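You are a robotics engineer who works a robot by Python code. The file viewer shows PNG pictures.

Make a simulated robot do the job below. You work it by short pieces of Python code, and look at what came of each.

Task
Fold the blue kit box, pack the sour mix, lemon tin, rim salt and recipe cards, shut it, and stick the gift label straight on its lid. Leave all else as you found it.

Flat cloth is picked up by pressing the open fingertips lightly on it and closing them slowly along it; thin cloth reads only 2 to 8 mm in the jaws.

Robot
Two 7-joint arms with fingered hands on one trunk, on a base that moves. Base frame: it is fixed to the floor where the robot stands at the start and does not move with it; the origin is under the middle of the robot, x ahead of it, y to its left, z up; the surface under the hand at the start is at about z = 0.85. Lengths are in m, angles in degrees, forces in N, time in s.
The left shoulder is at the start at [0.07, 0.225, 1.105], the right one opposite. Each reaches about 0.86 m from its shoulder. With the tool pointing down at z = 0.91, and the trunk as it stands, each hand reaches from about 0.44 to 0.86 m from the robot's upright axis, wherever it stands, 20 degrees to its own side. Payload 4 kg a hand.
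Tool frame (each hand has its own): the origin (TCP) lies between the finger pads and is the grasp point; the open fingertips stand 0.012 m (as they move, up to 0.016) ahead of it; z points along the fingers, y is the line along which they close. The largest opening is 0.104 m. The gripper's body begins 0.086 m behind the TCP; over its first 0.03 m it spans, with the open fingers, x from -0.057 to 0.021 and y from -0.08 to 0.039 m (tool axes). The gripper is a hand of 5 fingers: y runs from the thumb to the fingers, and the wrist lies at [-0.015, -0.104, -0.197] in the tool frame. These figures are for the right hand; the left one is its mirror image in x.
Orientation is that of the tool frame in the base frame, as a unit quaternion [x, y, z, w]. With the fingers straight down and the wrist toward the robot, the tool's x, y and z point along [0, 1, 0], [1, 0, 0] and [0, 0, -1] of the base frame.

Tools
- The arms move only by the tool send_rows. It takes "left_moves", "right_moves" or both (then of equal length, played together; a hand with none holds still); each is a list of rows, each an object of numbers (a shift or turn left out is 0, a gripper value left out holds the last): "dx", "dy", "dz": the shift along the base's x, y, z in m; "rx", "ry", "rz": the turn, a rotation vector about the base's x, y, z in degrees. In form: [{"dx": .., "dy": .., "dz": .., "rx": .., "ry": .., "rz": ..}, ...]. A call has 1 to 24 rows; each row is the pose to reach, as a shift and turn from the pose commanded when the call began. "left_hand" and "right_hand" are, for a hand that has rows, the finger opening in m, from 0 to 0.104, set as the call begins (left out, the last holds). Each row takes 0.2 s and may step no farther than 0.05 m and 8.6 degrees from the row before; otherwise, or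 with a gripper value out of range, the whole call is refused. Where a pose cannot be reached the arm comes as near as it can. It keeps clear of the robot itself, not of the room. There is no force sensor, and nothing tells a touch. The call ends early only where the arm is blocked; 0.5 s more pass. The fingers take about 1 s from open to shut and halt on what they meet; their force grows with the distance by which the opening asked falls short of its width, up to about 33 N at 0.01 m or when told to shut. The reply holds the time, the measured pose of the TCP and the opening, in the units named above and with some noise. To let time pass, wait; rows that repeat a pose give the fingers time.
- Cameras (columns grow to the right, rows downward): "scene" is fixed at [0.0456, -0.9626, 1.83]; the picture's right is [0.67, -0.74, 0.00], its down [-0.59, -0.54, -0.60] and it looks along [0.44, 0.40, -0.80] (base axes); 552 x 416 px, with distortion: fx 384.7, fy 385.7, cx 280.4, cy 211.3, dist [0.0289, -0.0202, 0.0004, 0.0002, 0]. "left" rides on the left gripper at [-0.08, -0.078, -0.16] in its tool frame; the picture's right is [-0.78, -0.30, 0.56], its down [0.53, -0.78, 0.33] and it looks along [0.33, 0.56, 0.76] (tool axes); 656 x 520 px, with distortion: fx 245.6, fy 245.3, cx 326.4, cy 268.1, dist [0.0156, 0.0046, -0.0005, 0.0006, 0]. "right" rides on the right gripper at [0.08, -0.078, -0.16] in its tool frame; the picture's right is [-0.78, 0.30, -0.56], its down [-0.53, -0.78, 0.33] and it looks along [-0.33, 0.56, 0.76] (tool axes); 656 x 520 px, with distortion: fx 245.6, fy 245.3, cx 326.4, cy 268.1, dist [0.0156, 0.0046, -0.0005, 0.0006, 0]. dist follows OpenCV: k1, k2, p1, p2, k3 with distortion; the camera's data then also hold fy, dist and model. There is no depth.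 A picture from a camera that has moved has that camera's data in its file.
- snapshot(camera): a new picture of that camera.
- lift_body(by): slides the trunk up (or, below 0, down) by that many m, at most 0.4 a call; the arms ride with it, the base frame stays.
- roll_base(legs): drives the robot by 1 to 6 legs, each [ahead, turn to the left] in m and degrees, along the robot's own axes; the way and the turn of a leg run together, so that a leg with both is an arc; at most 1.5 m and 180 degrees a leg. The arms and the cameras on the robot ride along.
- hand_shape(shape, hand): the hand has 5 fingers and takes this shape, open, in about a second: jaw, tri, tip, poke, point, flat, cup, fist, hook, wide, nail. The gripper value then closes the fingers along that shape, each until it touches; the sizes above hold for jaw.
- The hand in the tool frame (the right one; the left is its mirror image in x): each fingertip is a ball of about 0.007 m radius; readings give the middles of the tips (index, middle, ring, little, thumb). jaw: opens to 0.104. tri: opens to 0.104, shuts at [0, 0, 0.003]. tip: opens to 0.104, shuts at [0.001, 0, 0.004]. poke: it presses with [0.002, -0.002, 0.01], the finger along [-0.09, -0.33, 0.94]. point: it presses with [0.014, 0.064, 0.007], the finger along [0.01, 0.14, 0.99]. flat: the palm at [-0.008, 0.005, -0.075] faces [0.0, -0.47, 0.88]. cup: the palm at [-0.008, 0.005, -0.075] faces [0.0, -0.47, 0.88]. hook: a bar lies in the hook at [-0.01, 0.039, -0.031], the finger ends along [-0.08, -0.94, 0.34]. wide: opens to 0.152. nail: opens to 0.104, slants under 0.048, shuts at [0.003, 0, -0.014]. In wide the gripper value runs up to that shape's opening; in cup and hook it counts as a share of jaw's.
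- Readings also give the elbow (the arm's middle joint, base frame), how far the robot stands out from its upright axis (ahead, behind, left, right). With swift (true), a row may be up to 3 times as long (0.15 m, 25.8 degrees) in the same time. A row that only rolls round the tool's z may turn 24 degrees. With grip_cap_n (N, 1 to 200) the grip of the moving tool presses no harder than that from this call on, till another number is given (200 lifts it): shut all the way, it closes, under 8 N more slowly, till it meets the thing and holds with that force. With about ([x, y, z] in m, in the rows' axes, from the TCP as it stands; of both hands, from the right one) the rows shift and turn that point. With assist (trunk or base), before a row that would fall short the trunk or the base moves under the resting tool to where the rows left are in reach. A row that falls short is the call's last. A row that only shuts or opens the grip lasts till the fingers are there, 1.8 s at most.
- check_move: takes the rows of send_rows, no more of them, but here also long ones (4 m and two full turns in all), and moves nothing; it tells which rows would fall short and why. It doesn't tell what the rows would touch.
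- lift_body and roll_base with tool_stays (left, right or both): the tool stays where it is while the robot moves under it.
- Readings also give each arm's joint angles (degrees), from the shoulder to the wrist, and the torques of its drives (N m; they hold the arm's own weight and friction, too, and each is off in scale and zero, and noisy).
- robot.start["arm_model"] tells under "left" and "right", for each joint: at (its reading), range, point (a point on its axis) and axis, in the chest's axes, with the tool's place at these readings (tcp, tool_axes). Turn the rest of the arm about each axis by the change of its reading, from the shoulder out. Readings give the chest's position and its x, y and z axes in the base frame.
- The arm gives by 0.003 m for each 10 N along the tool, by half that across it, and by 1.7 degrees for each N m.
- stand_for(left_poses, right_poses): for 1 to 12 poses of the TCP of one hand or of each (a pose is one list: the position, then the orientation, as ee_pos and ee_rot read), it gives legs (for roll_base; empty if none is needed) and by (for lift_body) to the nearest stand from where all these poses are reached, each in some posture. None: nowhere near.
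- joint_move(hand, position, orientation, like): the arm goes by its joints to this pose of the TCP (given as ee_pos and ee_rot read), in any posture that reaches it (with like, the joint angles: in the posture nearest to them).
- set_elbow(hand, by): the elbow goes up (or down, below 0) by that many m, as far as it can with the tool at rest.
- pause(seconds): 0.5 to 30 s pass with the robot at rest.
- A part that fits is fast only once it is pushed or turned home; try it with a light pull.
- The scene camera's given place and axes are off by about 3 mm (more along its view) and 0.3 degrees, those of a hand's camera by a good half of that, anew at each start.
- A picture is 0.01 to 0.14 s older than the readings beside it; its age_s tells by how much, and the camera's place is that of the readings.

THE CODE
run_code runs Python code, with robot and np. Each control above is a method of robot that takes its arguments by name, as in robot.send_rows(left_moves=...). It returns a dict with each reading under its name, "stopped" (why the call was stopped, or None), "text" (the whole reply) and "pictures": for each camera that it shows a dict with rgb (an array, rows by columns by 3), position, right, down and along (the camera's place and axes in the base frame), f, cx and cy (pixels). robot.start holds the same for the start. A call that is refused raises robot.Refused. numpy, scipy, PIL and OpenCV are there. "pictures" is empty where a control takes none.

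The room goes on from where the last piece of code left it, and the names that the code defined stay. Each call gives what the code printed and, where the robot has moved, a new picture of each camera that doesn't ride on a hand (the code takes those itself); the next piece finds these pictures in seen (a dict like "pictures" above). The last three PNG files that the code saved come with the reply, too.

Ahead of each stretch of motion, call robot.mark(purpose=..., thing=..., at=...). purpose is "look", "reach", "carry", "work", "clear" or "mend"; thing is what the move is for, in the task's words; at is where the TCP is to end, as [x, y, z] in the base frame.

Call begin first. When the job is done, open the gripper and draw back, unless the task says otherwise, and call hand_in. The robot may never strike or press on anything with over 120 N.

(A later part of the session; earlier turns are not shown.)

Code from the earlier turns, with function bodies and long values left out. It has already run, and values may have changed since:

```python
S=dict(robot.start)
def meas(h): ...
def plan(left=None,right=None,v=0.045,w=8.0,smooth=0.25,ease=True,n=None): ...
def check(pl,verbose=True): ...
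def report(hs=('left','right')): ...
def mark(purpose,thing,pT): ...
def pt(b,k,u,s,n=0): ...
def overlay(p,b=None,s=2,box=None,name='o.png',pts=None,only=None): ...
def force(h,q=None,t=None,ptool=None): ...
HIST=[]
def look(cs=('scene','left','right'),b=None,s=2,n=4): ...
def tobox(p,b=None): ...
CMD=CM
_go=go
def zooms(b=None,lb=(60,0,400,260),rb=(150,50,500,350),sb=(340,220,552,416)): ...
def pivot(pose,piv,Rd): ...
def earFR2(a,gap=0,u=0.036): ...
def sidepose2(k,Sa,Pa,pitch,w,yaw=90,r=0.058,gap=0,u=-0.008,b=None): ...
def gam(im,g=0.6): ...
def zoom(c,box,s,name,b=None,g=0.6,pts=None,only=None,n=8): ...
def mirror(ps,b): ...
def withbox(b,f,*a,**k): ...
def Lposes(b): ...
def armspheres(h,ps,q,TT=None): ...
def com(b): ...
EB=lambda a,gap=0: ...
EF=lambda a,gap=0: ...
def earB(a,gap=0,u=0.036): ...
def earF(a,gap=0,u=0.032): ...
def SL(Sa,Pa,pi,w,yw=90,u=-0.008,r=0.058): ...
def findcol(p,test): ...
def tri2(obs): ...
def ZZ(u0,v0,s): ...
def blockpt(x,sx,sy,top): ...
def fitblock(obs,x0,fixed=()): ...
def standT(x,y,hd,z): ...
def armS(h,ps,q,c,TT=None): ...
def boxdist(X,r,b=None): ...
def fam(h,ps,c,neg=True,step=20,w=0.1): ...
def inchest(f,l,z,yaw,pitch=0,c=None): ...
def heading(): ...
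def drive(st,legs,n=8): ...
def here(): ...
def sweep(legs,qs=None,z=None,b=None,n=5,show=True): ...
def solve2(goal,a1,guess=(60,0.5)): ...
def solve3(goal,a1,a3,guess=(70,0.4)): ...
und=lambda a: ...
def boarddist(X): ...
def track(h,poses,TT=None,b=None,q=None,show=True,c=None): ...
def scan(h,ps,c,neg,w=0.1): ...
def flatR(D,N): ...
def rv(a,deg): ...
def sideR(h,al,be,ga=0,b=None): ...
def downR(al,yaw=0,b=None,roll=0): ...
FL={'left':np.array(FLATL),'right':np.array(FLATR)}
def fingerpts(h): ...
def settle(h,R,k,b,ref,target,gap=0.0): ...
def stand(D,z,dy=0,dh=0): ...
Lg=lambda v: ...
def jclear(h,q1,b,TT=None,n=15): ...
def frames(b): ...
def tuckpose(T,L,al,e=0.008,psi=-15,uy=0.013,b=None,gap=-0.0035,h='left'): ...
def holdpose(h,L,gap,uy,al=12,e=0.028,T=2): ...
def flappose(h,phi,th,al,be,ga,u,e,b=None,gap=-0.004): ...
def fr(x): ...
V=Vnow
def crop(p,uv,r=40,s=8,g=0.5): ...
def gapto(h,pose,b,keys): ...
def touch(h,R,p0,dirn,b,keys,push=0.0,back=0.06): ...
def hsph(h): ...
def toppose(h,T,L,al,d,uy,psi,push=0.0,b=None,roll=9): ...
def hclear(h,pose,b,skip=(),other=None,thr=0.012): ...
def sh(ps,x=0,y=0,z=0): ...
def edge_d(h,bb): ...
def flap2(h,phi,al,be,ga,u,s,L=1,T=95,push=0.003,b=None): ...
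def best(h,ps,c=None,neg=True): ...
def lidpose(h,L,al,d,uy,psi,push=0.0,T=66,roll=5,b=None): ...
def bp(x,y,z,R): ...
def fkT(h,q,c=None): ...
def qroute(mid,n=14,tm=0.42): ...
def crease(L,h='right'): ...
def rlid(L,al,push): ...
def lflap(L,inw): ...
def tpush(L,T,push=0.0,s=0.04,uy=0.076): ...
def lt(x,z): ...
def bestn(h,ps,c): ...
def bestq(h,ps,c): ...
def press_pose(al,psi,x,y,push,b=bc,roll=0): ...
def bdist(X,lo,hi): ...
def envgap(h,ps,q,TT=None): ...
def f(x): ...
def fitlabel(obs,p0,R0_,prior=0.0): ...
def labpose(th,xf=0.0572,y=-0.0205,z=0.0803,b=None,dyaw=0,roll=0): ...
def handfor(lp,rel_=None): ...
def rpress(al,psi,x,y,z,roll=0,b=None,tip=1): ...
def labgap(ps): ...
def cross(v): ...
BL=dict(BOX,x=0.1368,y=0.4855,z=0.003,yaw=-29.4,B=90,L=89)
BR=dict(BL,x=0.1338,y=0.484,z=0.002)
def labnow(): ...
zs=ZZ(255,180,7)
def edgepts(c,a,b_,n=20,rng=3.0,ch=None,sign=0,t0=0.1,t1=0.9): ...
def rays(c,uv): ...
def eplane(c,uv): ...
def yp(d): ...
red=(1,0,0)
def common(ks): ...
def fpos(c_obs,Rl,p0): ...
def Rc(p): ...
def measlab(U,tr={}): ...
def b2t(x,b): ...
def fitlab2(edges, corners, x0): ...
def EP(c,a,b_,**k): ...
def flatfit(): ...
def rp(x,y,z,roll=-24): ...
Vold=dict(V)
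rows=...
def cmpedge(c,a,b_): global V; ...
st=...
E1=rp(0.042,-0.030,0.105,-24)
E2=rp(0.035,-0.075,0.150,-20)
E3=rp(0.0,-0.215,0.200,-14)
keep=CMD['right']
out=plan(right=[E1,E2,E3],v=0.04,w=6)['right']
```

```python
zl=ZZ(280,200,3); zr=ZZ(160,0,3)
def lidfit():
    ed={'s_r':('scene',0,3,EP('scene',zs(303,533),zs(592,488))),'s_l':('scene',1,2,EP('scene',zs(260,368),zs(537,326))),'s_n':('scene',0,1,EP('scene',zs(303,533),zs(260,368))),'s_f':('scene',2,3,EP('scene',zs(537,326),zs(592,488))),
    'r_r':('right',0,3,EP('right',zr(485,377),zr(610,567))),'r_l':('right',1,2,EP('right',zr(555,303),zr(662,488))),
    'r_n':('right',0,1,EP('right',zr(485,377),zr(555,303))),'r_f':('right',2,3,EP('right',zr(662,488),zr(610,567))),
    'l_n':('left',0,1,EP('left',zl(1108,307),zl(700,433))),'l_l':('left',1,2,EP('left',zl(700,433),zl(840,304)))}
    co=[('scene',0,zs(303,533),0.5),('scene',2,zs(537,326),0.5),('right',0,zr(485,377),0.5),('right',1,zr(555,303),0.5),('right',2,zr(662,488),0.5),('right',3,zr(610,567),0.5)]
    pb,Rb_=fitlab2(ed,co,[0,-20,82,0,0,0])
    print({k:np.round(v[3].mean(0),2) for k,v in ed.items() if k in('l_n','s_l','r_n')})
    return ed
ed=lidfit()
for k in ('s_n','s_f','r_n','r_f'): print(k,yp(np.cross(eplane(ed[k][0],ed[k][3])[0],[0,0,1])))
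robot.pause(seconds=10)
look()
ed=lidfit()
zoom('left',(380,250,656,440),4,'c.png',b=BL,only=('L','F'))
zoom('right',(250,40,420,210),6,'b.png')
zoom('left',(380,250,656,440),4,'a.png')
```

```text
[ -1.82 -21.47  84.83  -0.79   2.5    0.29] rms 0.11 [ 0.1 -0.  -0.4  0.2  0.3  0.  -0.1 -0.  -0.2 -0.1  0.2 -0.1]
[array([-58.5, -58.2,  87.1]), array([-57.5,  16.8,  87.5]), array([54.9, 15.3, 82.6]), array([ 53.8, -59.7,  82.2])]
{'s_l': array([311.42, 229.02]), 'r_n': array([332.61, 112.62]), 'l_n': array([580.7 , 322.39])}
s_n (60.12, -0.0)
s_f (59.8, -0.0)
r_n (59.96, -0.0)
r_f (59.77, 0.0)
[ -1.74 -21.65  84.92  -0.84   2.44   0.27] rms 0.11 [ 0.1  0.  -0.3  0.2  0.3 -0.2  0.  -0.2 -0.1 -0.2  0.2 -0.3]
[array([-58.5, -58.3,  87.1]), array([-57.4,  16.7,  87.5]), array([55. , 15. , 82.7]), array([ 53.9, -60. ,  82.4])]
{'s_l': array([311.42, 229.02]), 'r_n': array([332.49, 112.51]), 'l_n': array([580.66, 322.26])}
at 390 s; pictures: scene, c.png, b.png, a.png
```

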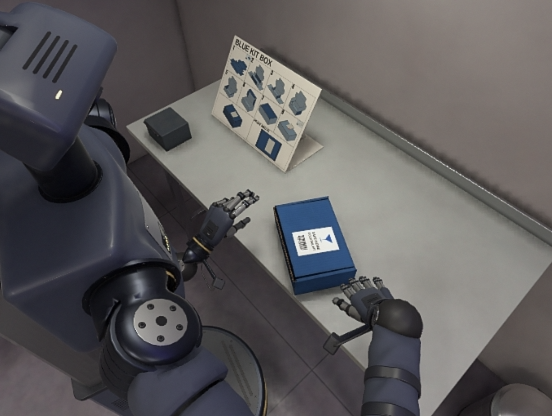

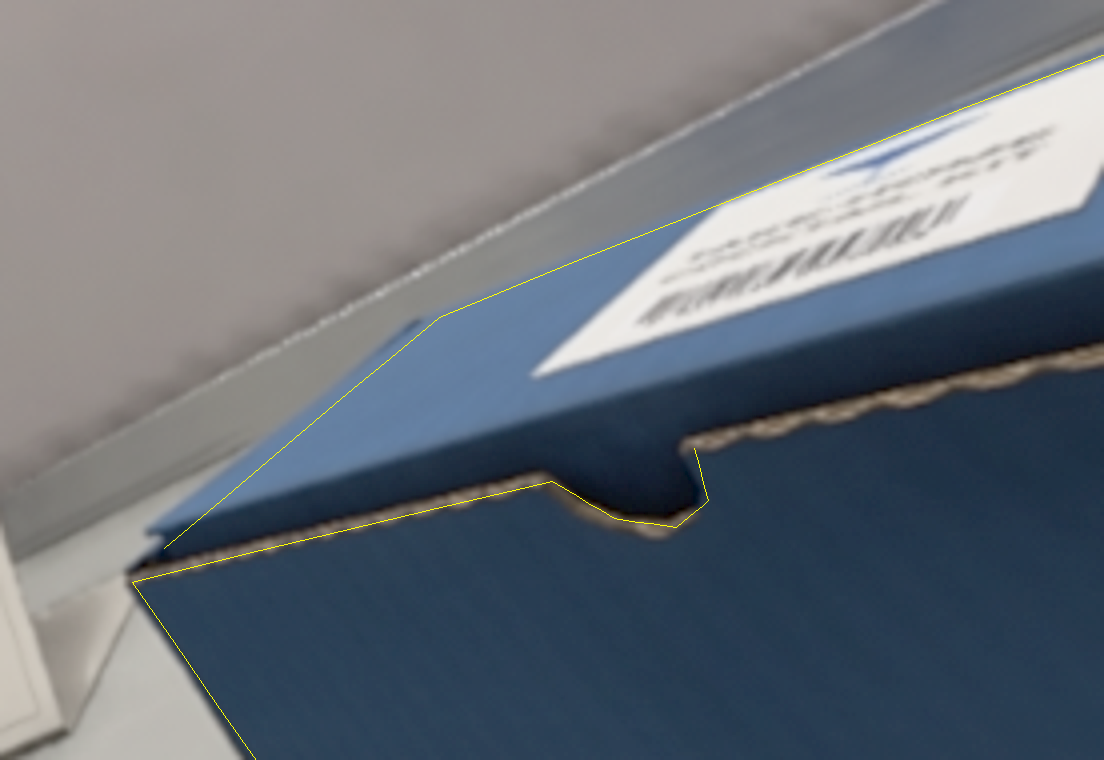

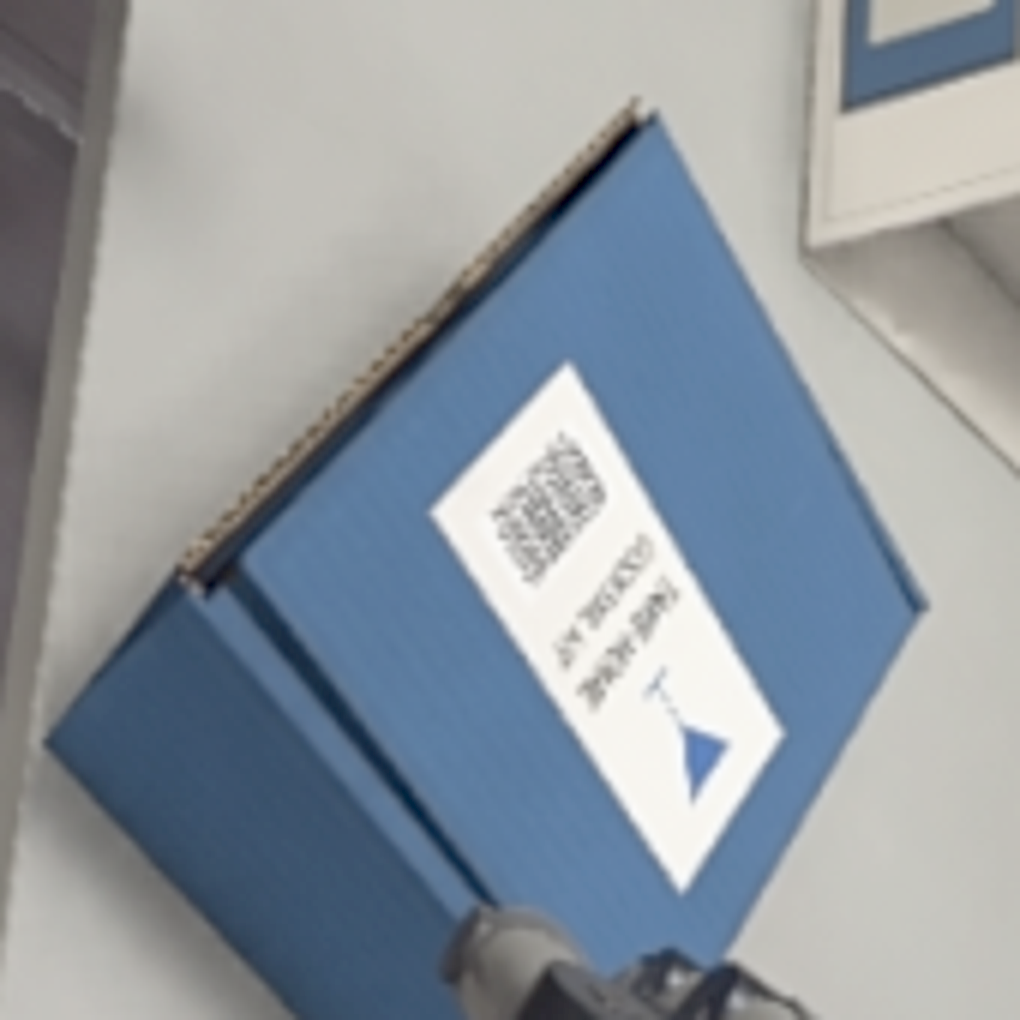

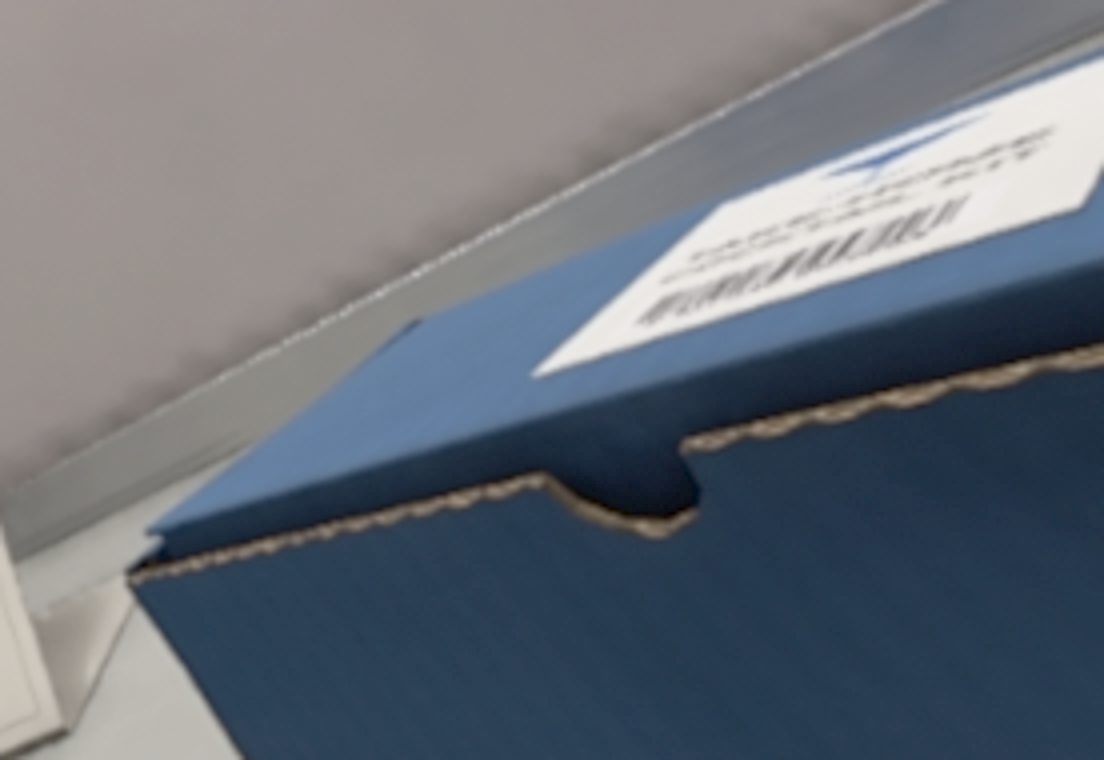

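```python
print([k for k in S.keys() if 'time' in k or k=='t'])
tk=[k for k in S.keys() if 'time' in k][0]
idx=[i for i,h in enumerate(HIST) if h[1][tk]>285]
print([(i,round(HIST[i][1][tk],1)) for i in idx])
from PIL import Image, ImageDraw
tiles=[]
for i in idx[-40:]:
    h=HIST[i]
    if 'scene' not in h[0]: continue
    im=Image.fromarray(h[0]['scene']['rgb']).crop((262,185,372,305)).resize((220,240),Image.BICUBIC); im=gam(im,0.6)
    ImageDraw.Draw(im).text((2,2),f"{i} t={h[1][tk]:.0f}",fill=(255,0,0)); tiles.append(im)
W=Image.new('RGB',(220*8,240*((len(tiles)+7)//8)))
for k,t in enumerate(tiles): W.paste(t,(220*(k%8),240*(k//8)))
W.save('a.png')
```

```text
['time_s']
[(68, 285.5), (69, 288.2), (70, 289.3), (71, 292.6), (72, 298.2), (73, 304.0), (74, 305.5), (75, 306.6), (76, 306.6), (77, 308.5), (78, 309.8), (79, 311.6), (80, 313.9), (81, 316.8), (82, 318.7), (83, 321.7), (84, 324.5), (85, 326.4), (86, 328.6), (87, 333.4), (88, 336.9), (89, 338.8), (90, 340.9), (91, 342.6), (92, 347.1), (93, 348.1), (94, 349.6), (95, 351.6), (96, 353.1), (97, 358.2), (98, 358.2), (99, 359.4), (100, 360.9), (101, 361.7), (102, 362.5), (103, 364.3), (104, 366.1), (105, 369.3), (106, 371.2), (107, 376.5), (108, 380.1), (109, 380.1)]
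at 390 s; pictures: a.png
```

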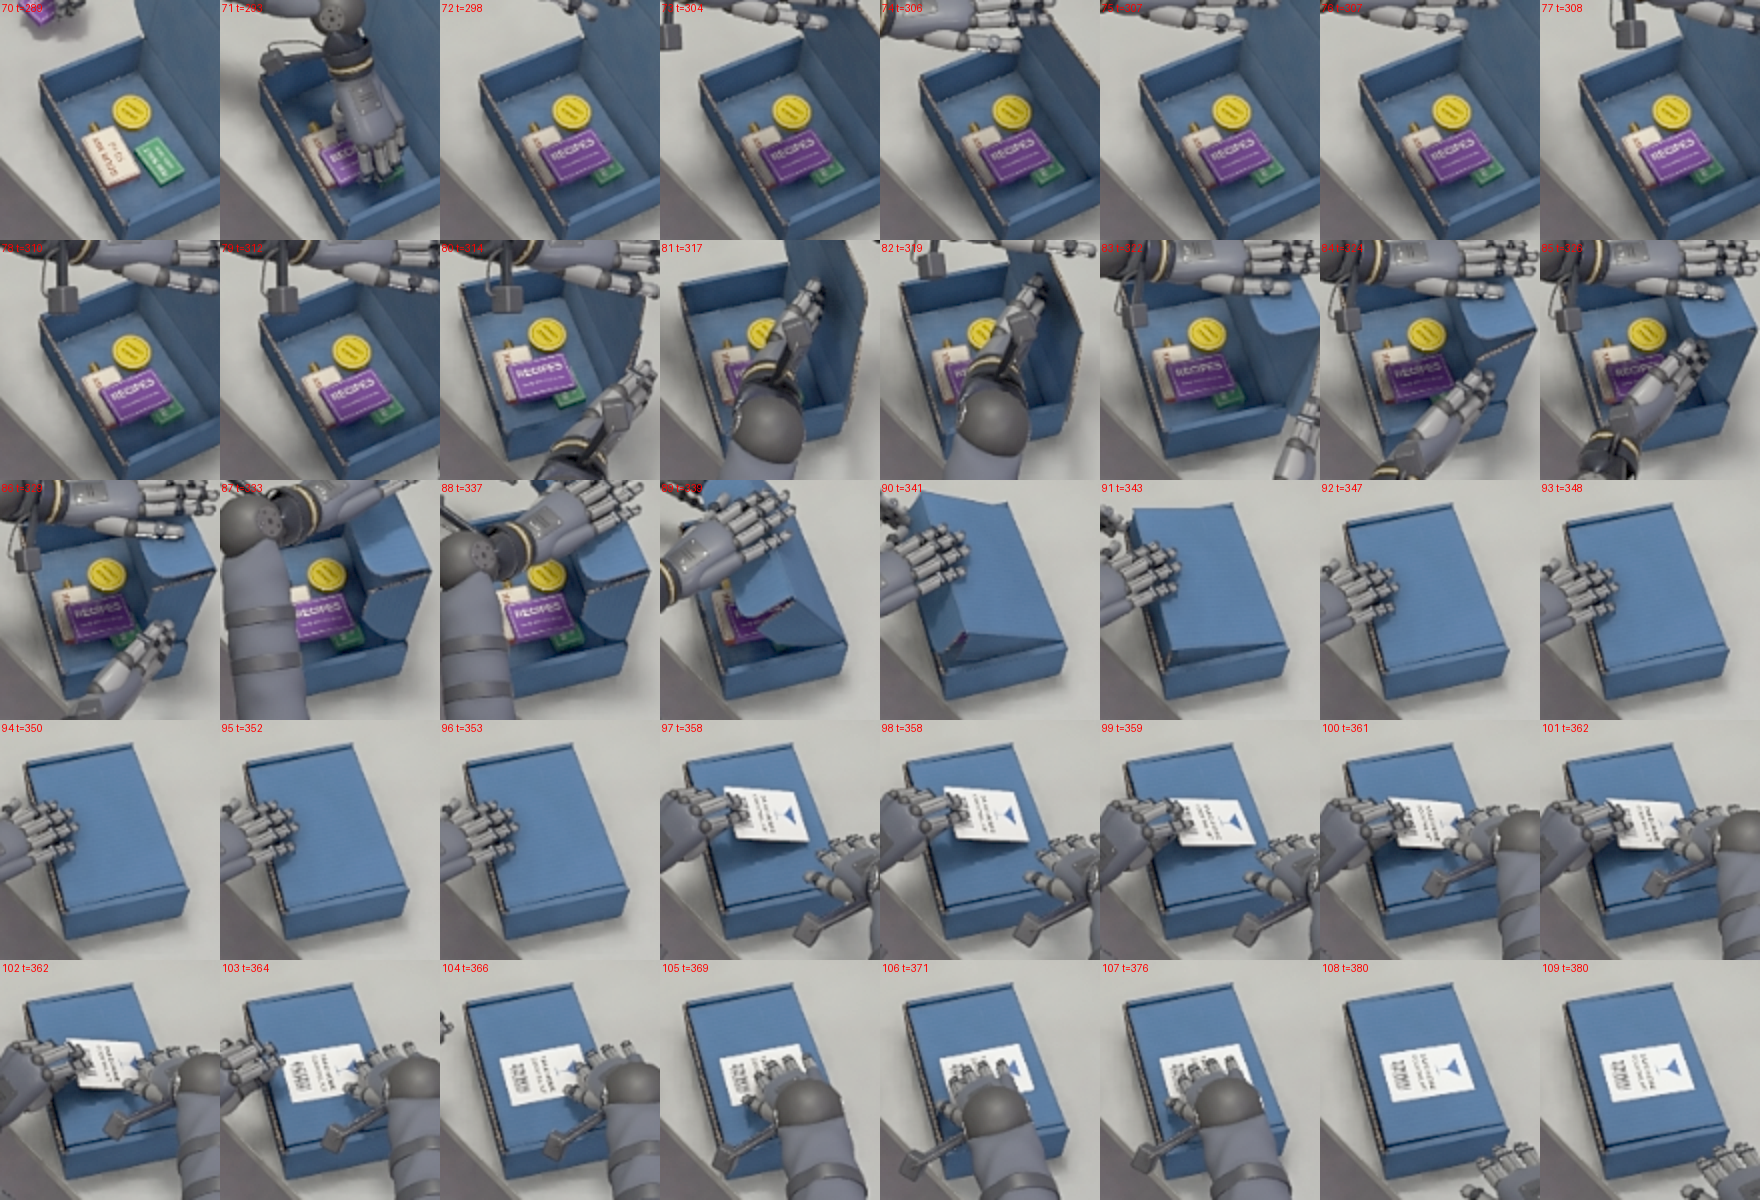

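```python
keepV=V
for i in range(92,110):
    h=HIST[i]; V={'scene':h[0]['scene']}
    e=edgepts('scene',zs(295,684),zs(390,667),ch=(0.3,0.4,0.3),rng=2.5,sign=-1); e2=edgepts('scene',zs(150,180),zs(260,160),ch=red,rng=2.5,sign=-1)
    print(i,round(h[1][tk],1),np.round(e.mean(0),2),np.round(e2.mean(0),2))
V=keepV
for k,(o,R,pg) in frames(dict(BR,L=90,z=0,T=90,LR=90)).items():
    if k in ('T','LL','LR','F','FL','IL'): print(k,[tuple(np.round(tobox(pt(dict(BR,L=90,z=0,T=90,LR=90),k,u,s),BR)*1000).astype(int).tolist()) for u,s in pg])
tiles=[]
for i in (84,86,88):
    tiles.append(gam(overlay(HIST[i][0]['scene'],None,6,(262,185,372,305),None,None,None),0.6))
W=Image.new('RGB',(660*3,720))
for k,t in enumerate(tiles): W.paste(t,(660*k,0))
W.save('a.png')
```

```text
92 347.1 [303.43 276.03] [283.74 203.51]
93 348.1 [303.43 276.02] [283.74 203.51]
94 349.6 [303.43 276.03] [283.74 203.51]
95 351.6 [303.43 276.01] [283.74 203.51]
96 353.1 [303.43 276.03] [283.74 203.51]
97 358.2 [303.32 275.4 ] [283.74 203.53]
98 358.2 [303.32 275.4 ] [283.74 203.52]
99 359.4 [303.32 275.39] [283.74 203.53]
100 360.9 [303.32 275.4 ] [283.74 203.53]
101 361.7 [303.32 275.39] [283.74 203.53]
102 362.5 [303.32 275.4 ] [283.74 203.53]
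103 364.3 [303.32 275.4 ] [283.74 203.52]
104 366.1 [303.43 275.99] [283.74 203.51]
105 369.3 [303.44 276.08] [283.74 203.51]
106 371.2 [303.35 275.59] [283.74 203.51]
107 376.5 [303.26 275.06] [283.74 203.51]
108 380.1 [303.28 275.14] [283.74 203.53]
109 380.1 [303.27 275.14] [283.74 203.53]
F [(-82, -122, 0), (-82, 123, 0), (-87, 123, 78), (-87, 11, 78), (-86, 7, 71), (-86, 0, 68), (-86, -7, 71), (-87, -11, 78), (-87, -123, 78)]
FL [(-82, 122, 4), (-86, 122, 76), (-32, 123, 76), (-9, 122, 66), (-5, 122, 14), (-9, 123, 9)]
T [(-78, -110, 79), (-78, 110, 79), (-79, 110, 29), (-78, 104, 15), (-79, 90, 10), (-78, -90, 10), (-79, -104, 15), (-78, -110, 29)]
LL [(78, 115, 79), (-70, 115, 79), (-48, 115, 10), (11, 115, 10), (36, 115, 26), (59, 115, 44), (74, 115, 62)]
IL [(-79, 118, 79), (79, 118, 79), (76, 118, 3), (-76, 118, 3)]
LR [(79, -115, 79), (-70, -115, 79), (-48, -114, 10), (12, -115, 10), (36, -114, 26), (60, -115, 44), (74, -114, 62)]
at 390 s; pictures: a.png
```

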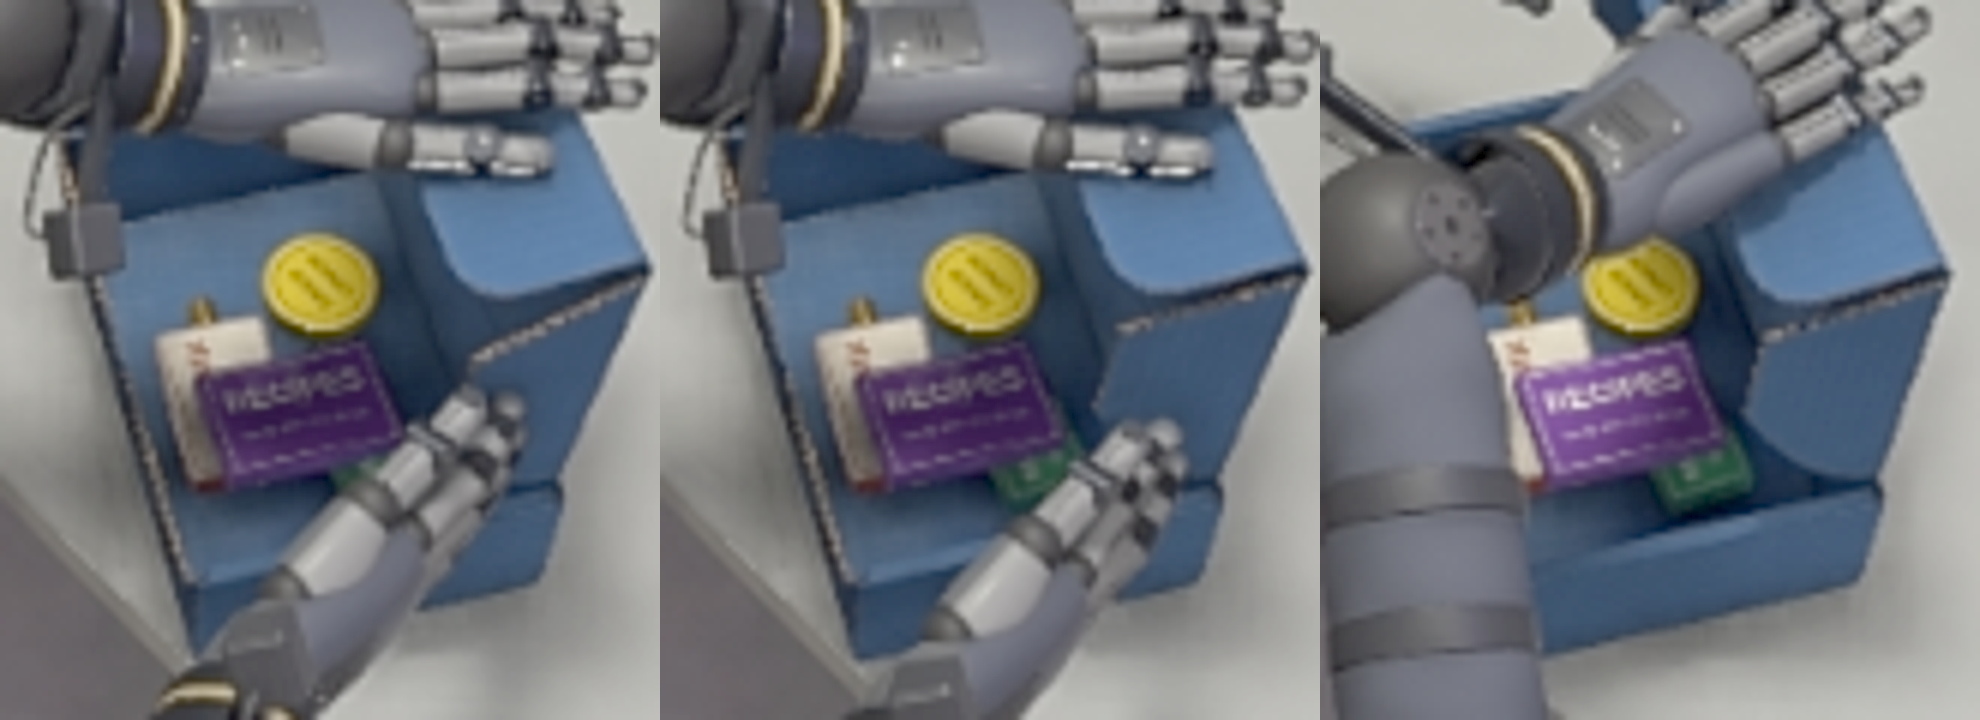

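```python
def rq(z,x=-0.060,y=-0.072): return rp(x,y,z,-22)
way=[rp(-0.040,-0.115,0.145,-19),rq(0.104)]
app=plan(right=way,v=0.04,w=6)['right']
dn=[rq(0.096),rq(0.088),rq(0.081),rq(0.0770)]
print(len(app),check({'right':app+dn},False)['text'])
BRn=dict(BR,L=87.5,T=91)
print([hclear('right',P_,BRn,thr=0.015) for P_ in app+dn])
P_=dn[-1]; print([np.round(tobox(P_[0]+P_[1]@t,BR),4) for t in FL['right']])
print(hclear('right',rq(0.0805),dict(BR,L=92.5,T=91),thr=0.02))
```

```text
6 every row is in reach
right fingertips at the last pose, as now bent (base frame): [[0.451, -0.658, 0.927], [0.476, -0.66, 0.926], [0.49, -0.675, 0.939], [0.497, -0.699, 0.963], [0.404, -0.674, 0.948]]
[{}, {}, {}, {}, {}, {'L': ('idx', 9)}, {'L': ('idx', 1), 'T': ('idx', 12)}, {'L': ('idx', -7), 'T': ('idx', 10)}, {'F': ('thumb', 13), 'L': ('mid', -8), 'T': ('idx', 9)}, {'F': ('thumb', 9), 'FR': ('thumb', 14), 'L': ('idx', -8), 'T': ('thumb', 7), 'LR': ('thumb', 15), 'SR': ('thumb', 15), 'PR': ('thumb', 13), 'IR': ('thumb', 13)}]
[array([-0.06 , -0.072,  0.077]), array([-0.0392, -0.0594,  0.0762]), array([-0.0182, -0.063 ,  0.0889]), array([ 0.0023, -0.0823,  0.1087]), array([-0.0896, -0.1107,  0.097 ])]
{'F': ('thumb', 12), 'FR': ('thumb', 17), 'L': ('mid', -3), 'T': ('idx', 12), 'SR': ('thumb', 18), 'PR': ('thumb', 16), 'IR': ('thumb', 16)}
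at 390 s; pictures: scene
```

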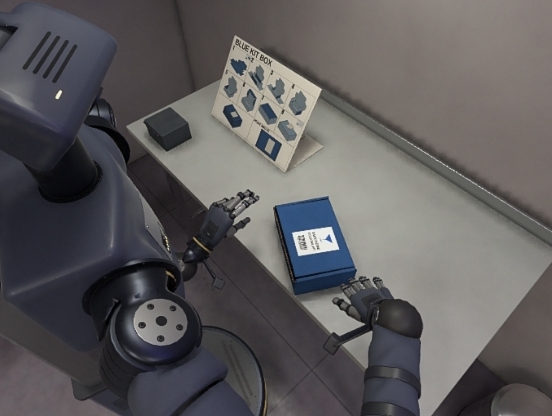

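```python
def rq(z,x=-0.060,y=-0.084): return rp(x,y,z,-23)
app=plan(right=[rp(-0.040,-0.122,0.145,-19),rq(0.104)],v=0.04,w=6)['right']
dn=[rq(0.095),rq(0.087),rq(0.080),rq(0.0765)]
print(hclear('right',rq(0.0800),dict(BR,L=92.5,T=91),thr=0.02))
mark('mend','blue kit box lid',dn[-1][0])
_go({'right':app+dn})
print(force('right'))
r_=robot.pause(seconds=20)
look(); print(force('right'))
print('right tips',[np.round(tobox(meas('right')[0]+meas('right')[1]@np.array(t),BR),4) for t in S['right_fingertips']])
def lidpx(): return np.round(EP('scene',zs(260,372),zs(400,352),rng=3).mean(0),2)
print(lidpx())
zoom('scene',(255,180,385,310),7,'a.png')
zoom('left',(380,250,656,440),4,'c.png')
```

```text
{'F': ('thumb', 11), 'FR': ('thumb', 14), 'L': ('mid', -4), 'T': ('idx', 11), 'LR': ('idx', 17), 'SR': ('thumb', 12), 'PR': ('thumb', 14), 'IR': ('thumb', 14)}
right T [0.0199 0.3417 0.0795] err mm [-0.1 -1.   2.9] ang 1.3 w 0.0 q [50.7, 50.2, -85.7, 119.1, 43.2, -50.4, -13.7] tq [8.02, 2.57, 4.12, 2.77, -0.03, 0.19, -0.13]
[-0.8 -0.8  5.6]
[-0.8 -0.8  5.6]
right tips [array([-0.06  , -0.0839,  0.0817]), array([-0.0396, -0.071 ,  0.0824]), array([-0.0191, -0.077 ,  0.0939]), array([ 0.0006, -0.0927,  0.1184]), array([-0.0893, -0.1255,  0.1014])]
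[301.75 231.99]
at 413 s; pictures: scene, right.png, a.png, c.png
```

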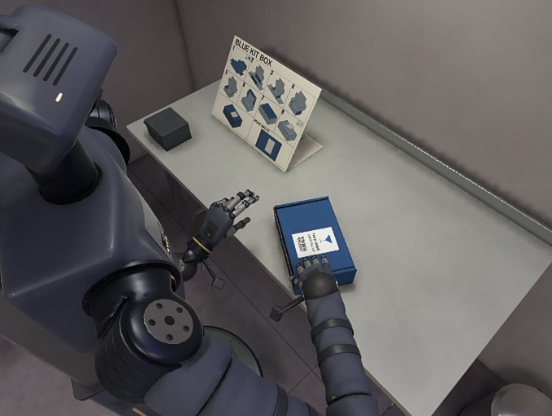

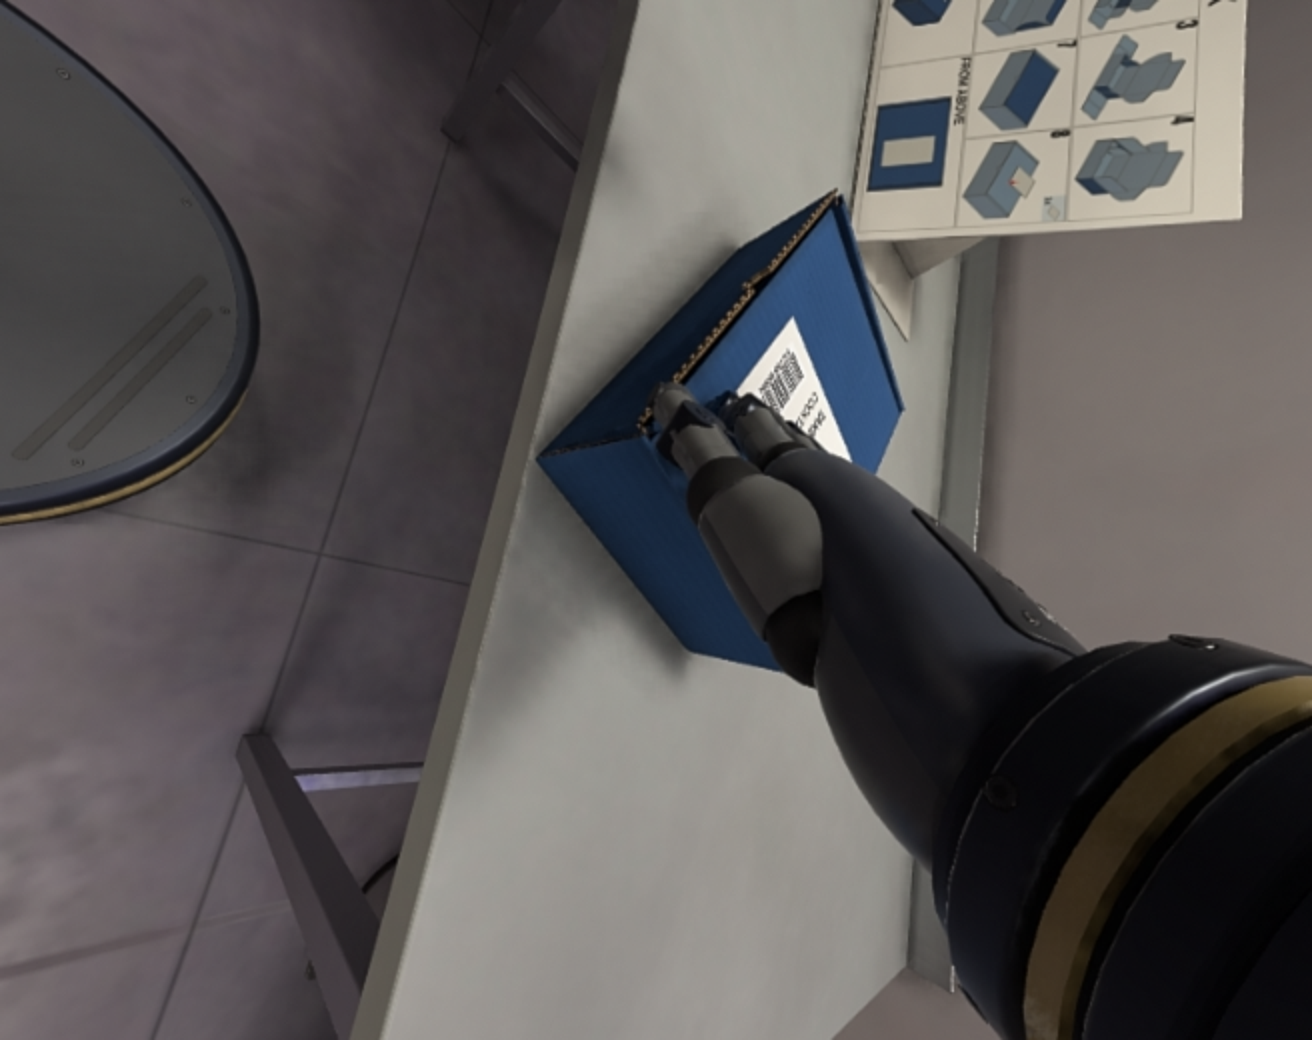

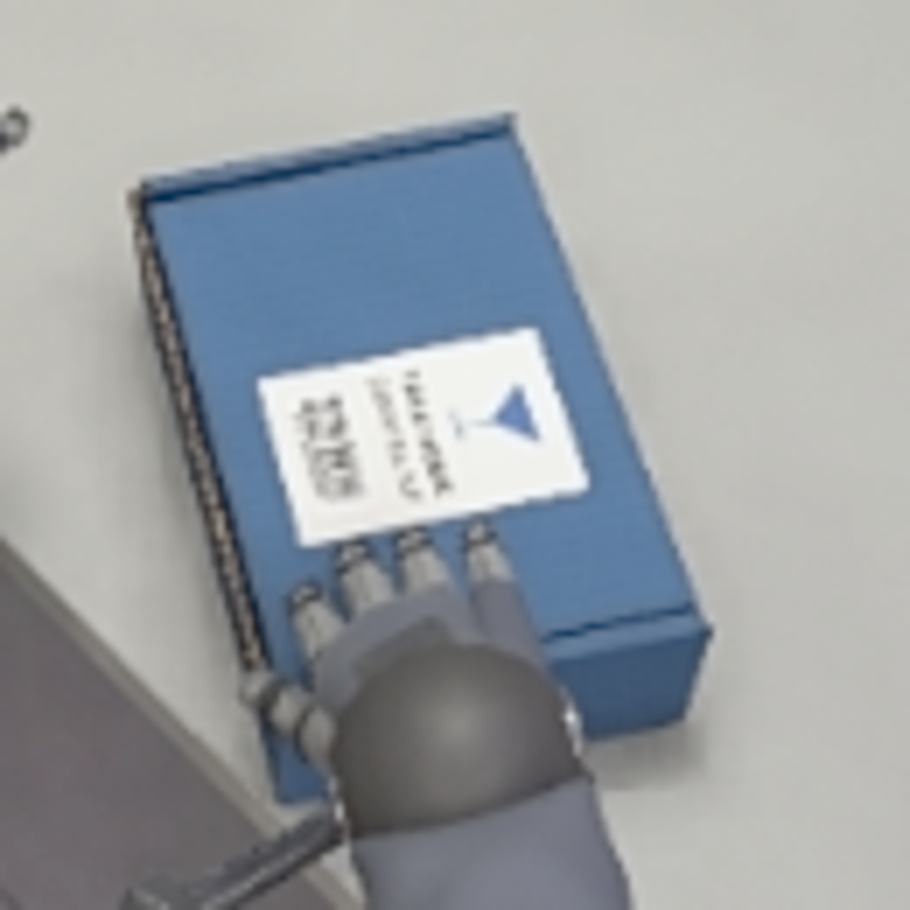

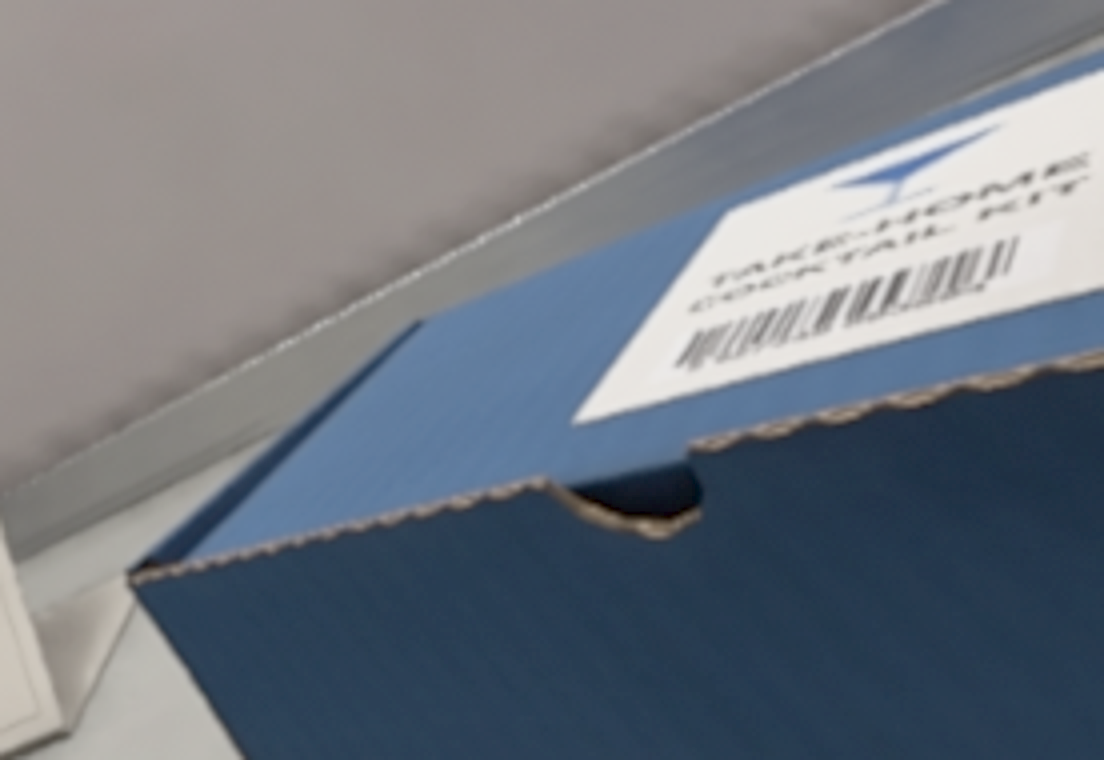

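```python
zz=[0.0790,0.0808]+list(np.arange(0.082,0.0945,0.0011))+[0.096,0.099]
rows=[rq(z) for z in zz]; print(len(rows))
mark('clear','blue kit box lid',rows[-1][0])
_go({'right':rows})
look(); print(force('right'))
print('right tips',[np.round(tobox(meas('right')[0]+meas('right')[1]@np.array(t),BR),4) for t in S['right_fingertips']])
keepV=V
for i in (103,104,108,109,len(HIST)-2,len(HIST)-1):
    V={'scene':HIST[i][0]['scene']}; print(i,np.round(EP('scene',zs(275,370),zs(400,352),rng=3).mean(0),2))
V=keepV
zoom('scene',(255,180,385,310),7,'a.png')
zoom('left',(380,250,656,440),4,'c.png')
```

```text
16
right T [0.02   0.342  0.0999] err mm [ 0.  -0.7  0.8] ang 0.2 w 0.0959 q [52.8, 50.3, -84.8, 121.6, 45.0, -54.5, -12.9] tq [10.89, 2.97, 6.31, 4.04, -0.01, 0.58, -0.07]
[ 0.8 -0.  -2.7]
right tips [array([-0.0596, -0.0847,  0.0988]), array([-0.0379, -0.0715,  0.1003]), array([-0.0189, -0.0764,  0.112 ]), array([ 0.0007, -0.0916,  0.1369]), array([-0.0893, -0.1245,  0.1204])]
103 [302.66 230.68]
104 [302.82 231.83]
108 [302.61 230.37]
109 [302.61 230.37]
110 [302.82 231.78]
111 [302.66 230.73]
at 416 s; pictures: scene, right.png, a.png, c.png
```

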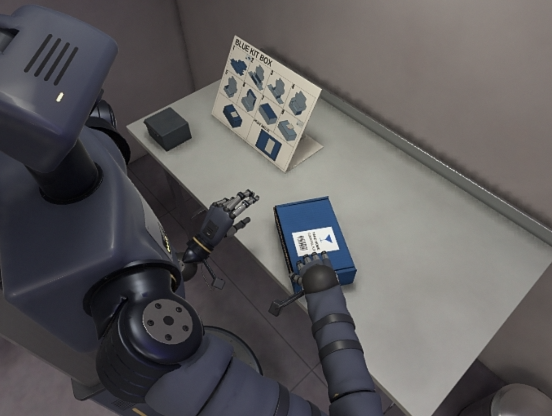

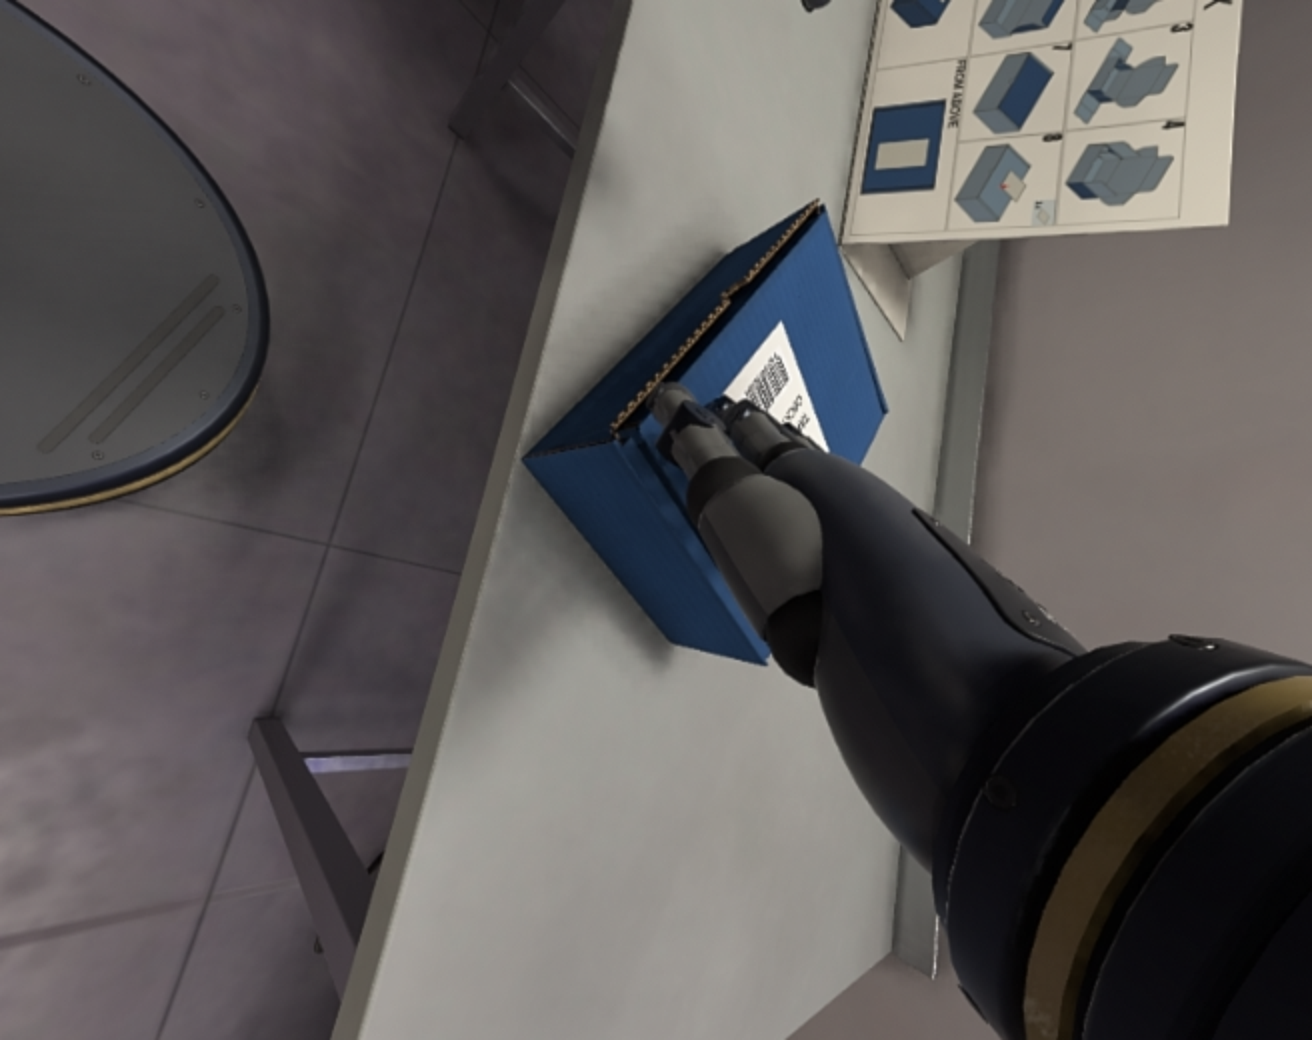

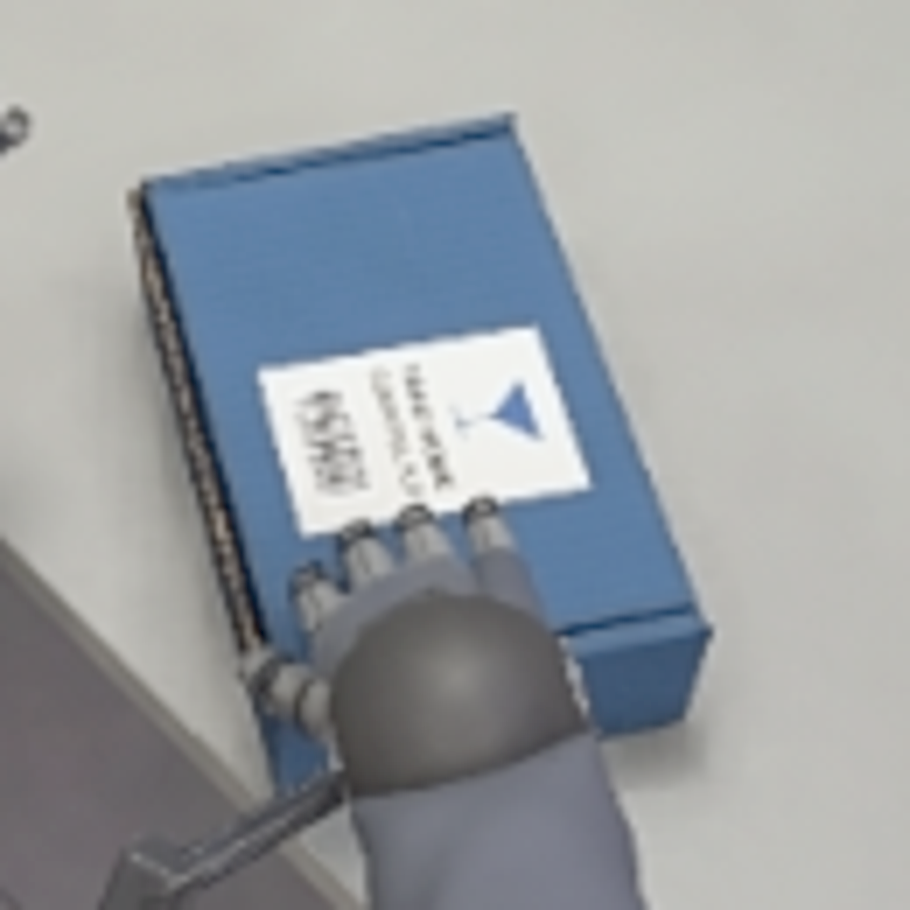

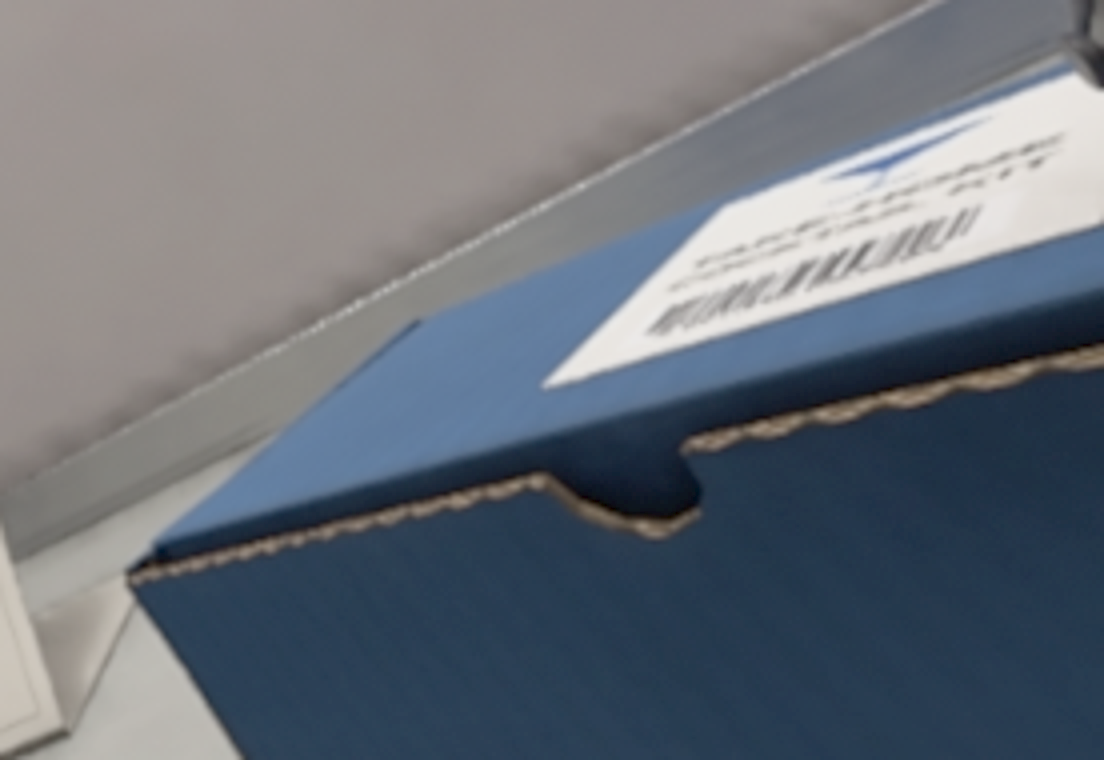

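```python
Eend=rp(-0.015,-0.235,0.200,-14)
out=plan(right=[rp(-0.050,-0.110,0.140,-20),Eend],v=0.04,w=6)['right']
print(check({'right':out},False)['text'][:60],[hclear('right',P_,BR,thr=0.012) for P_ in out])
mark('clear','blue kit box',Eend[0])
_go({'right':out})
look(); print(np.round(EP('scene',zs(275,370),zs(400,352),rng=3).mean(0),2))
robot.pause(seconds=8)
look(); print(np.round(EP('scene',zs(275,370),zs(400,352),rng=3).mean(0),2))
report()
a=Image.fromarray(robot.start['pictures']['scene']['rgb']).resize((1104,832),Image.BICUBIC); b_=Image.fromarray(V['scene']['rgb']).resize((1104,832),Image.BICUBIC)
gam(a,0.7).save('a.png'); gam(b_,0.7).save('b.png')
zoom('right',(200,0,520,260),3,'c.png')
```

```text
every row is in reach
right fingertips at the last pose, as  [{}, {}, {}, {}, {}, {}, {}]
right T [-0.0235  0.1919  0.1978] err mm [0.9 0.3 1.7] ang 0.3 w 0.0959 q [60.9, 78.5, -76.4, 123.3, 85.3, -53.1, -41.3] tq [8.49, 4.1, 6.55, 1.66, 0.19, 0.49, -0.01]
[302.66 230.73]
[302.67 230.73]
left T [0.0219 0.6149 0.1774] err mm [-1.3  0.8  0.7] ang 0.1 w 0.068 q [-23.9, 20.3, -48.7, 110.4, 60.0, 75.7, -77.3] tq [-0.9, 0.59, -1.47, 5.7, -0.89, 0.42, 0.04]
right T [-0.0235  0.1919  0.1978] err mm [0.9 0.3 1.7] ang 0.3 w 0.0959 q [60.9, 78.5, -76.4, 123.3, 85.3, -53.1, -41.3] tq [8.49, 4.1, 6.55, 1.66, 0.19, 0.49, -0.01]
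at 426 s; pictures: scene, a.png, b.png, c.png
```

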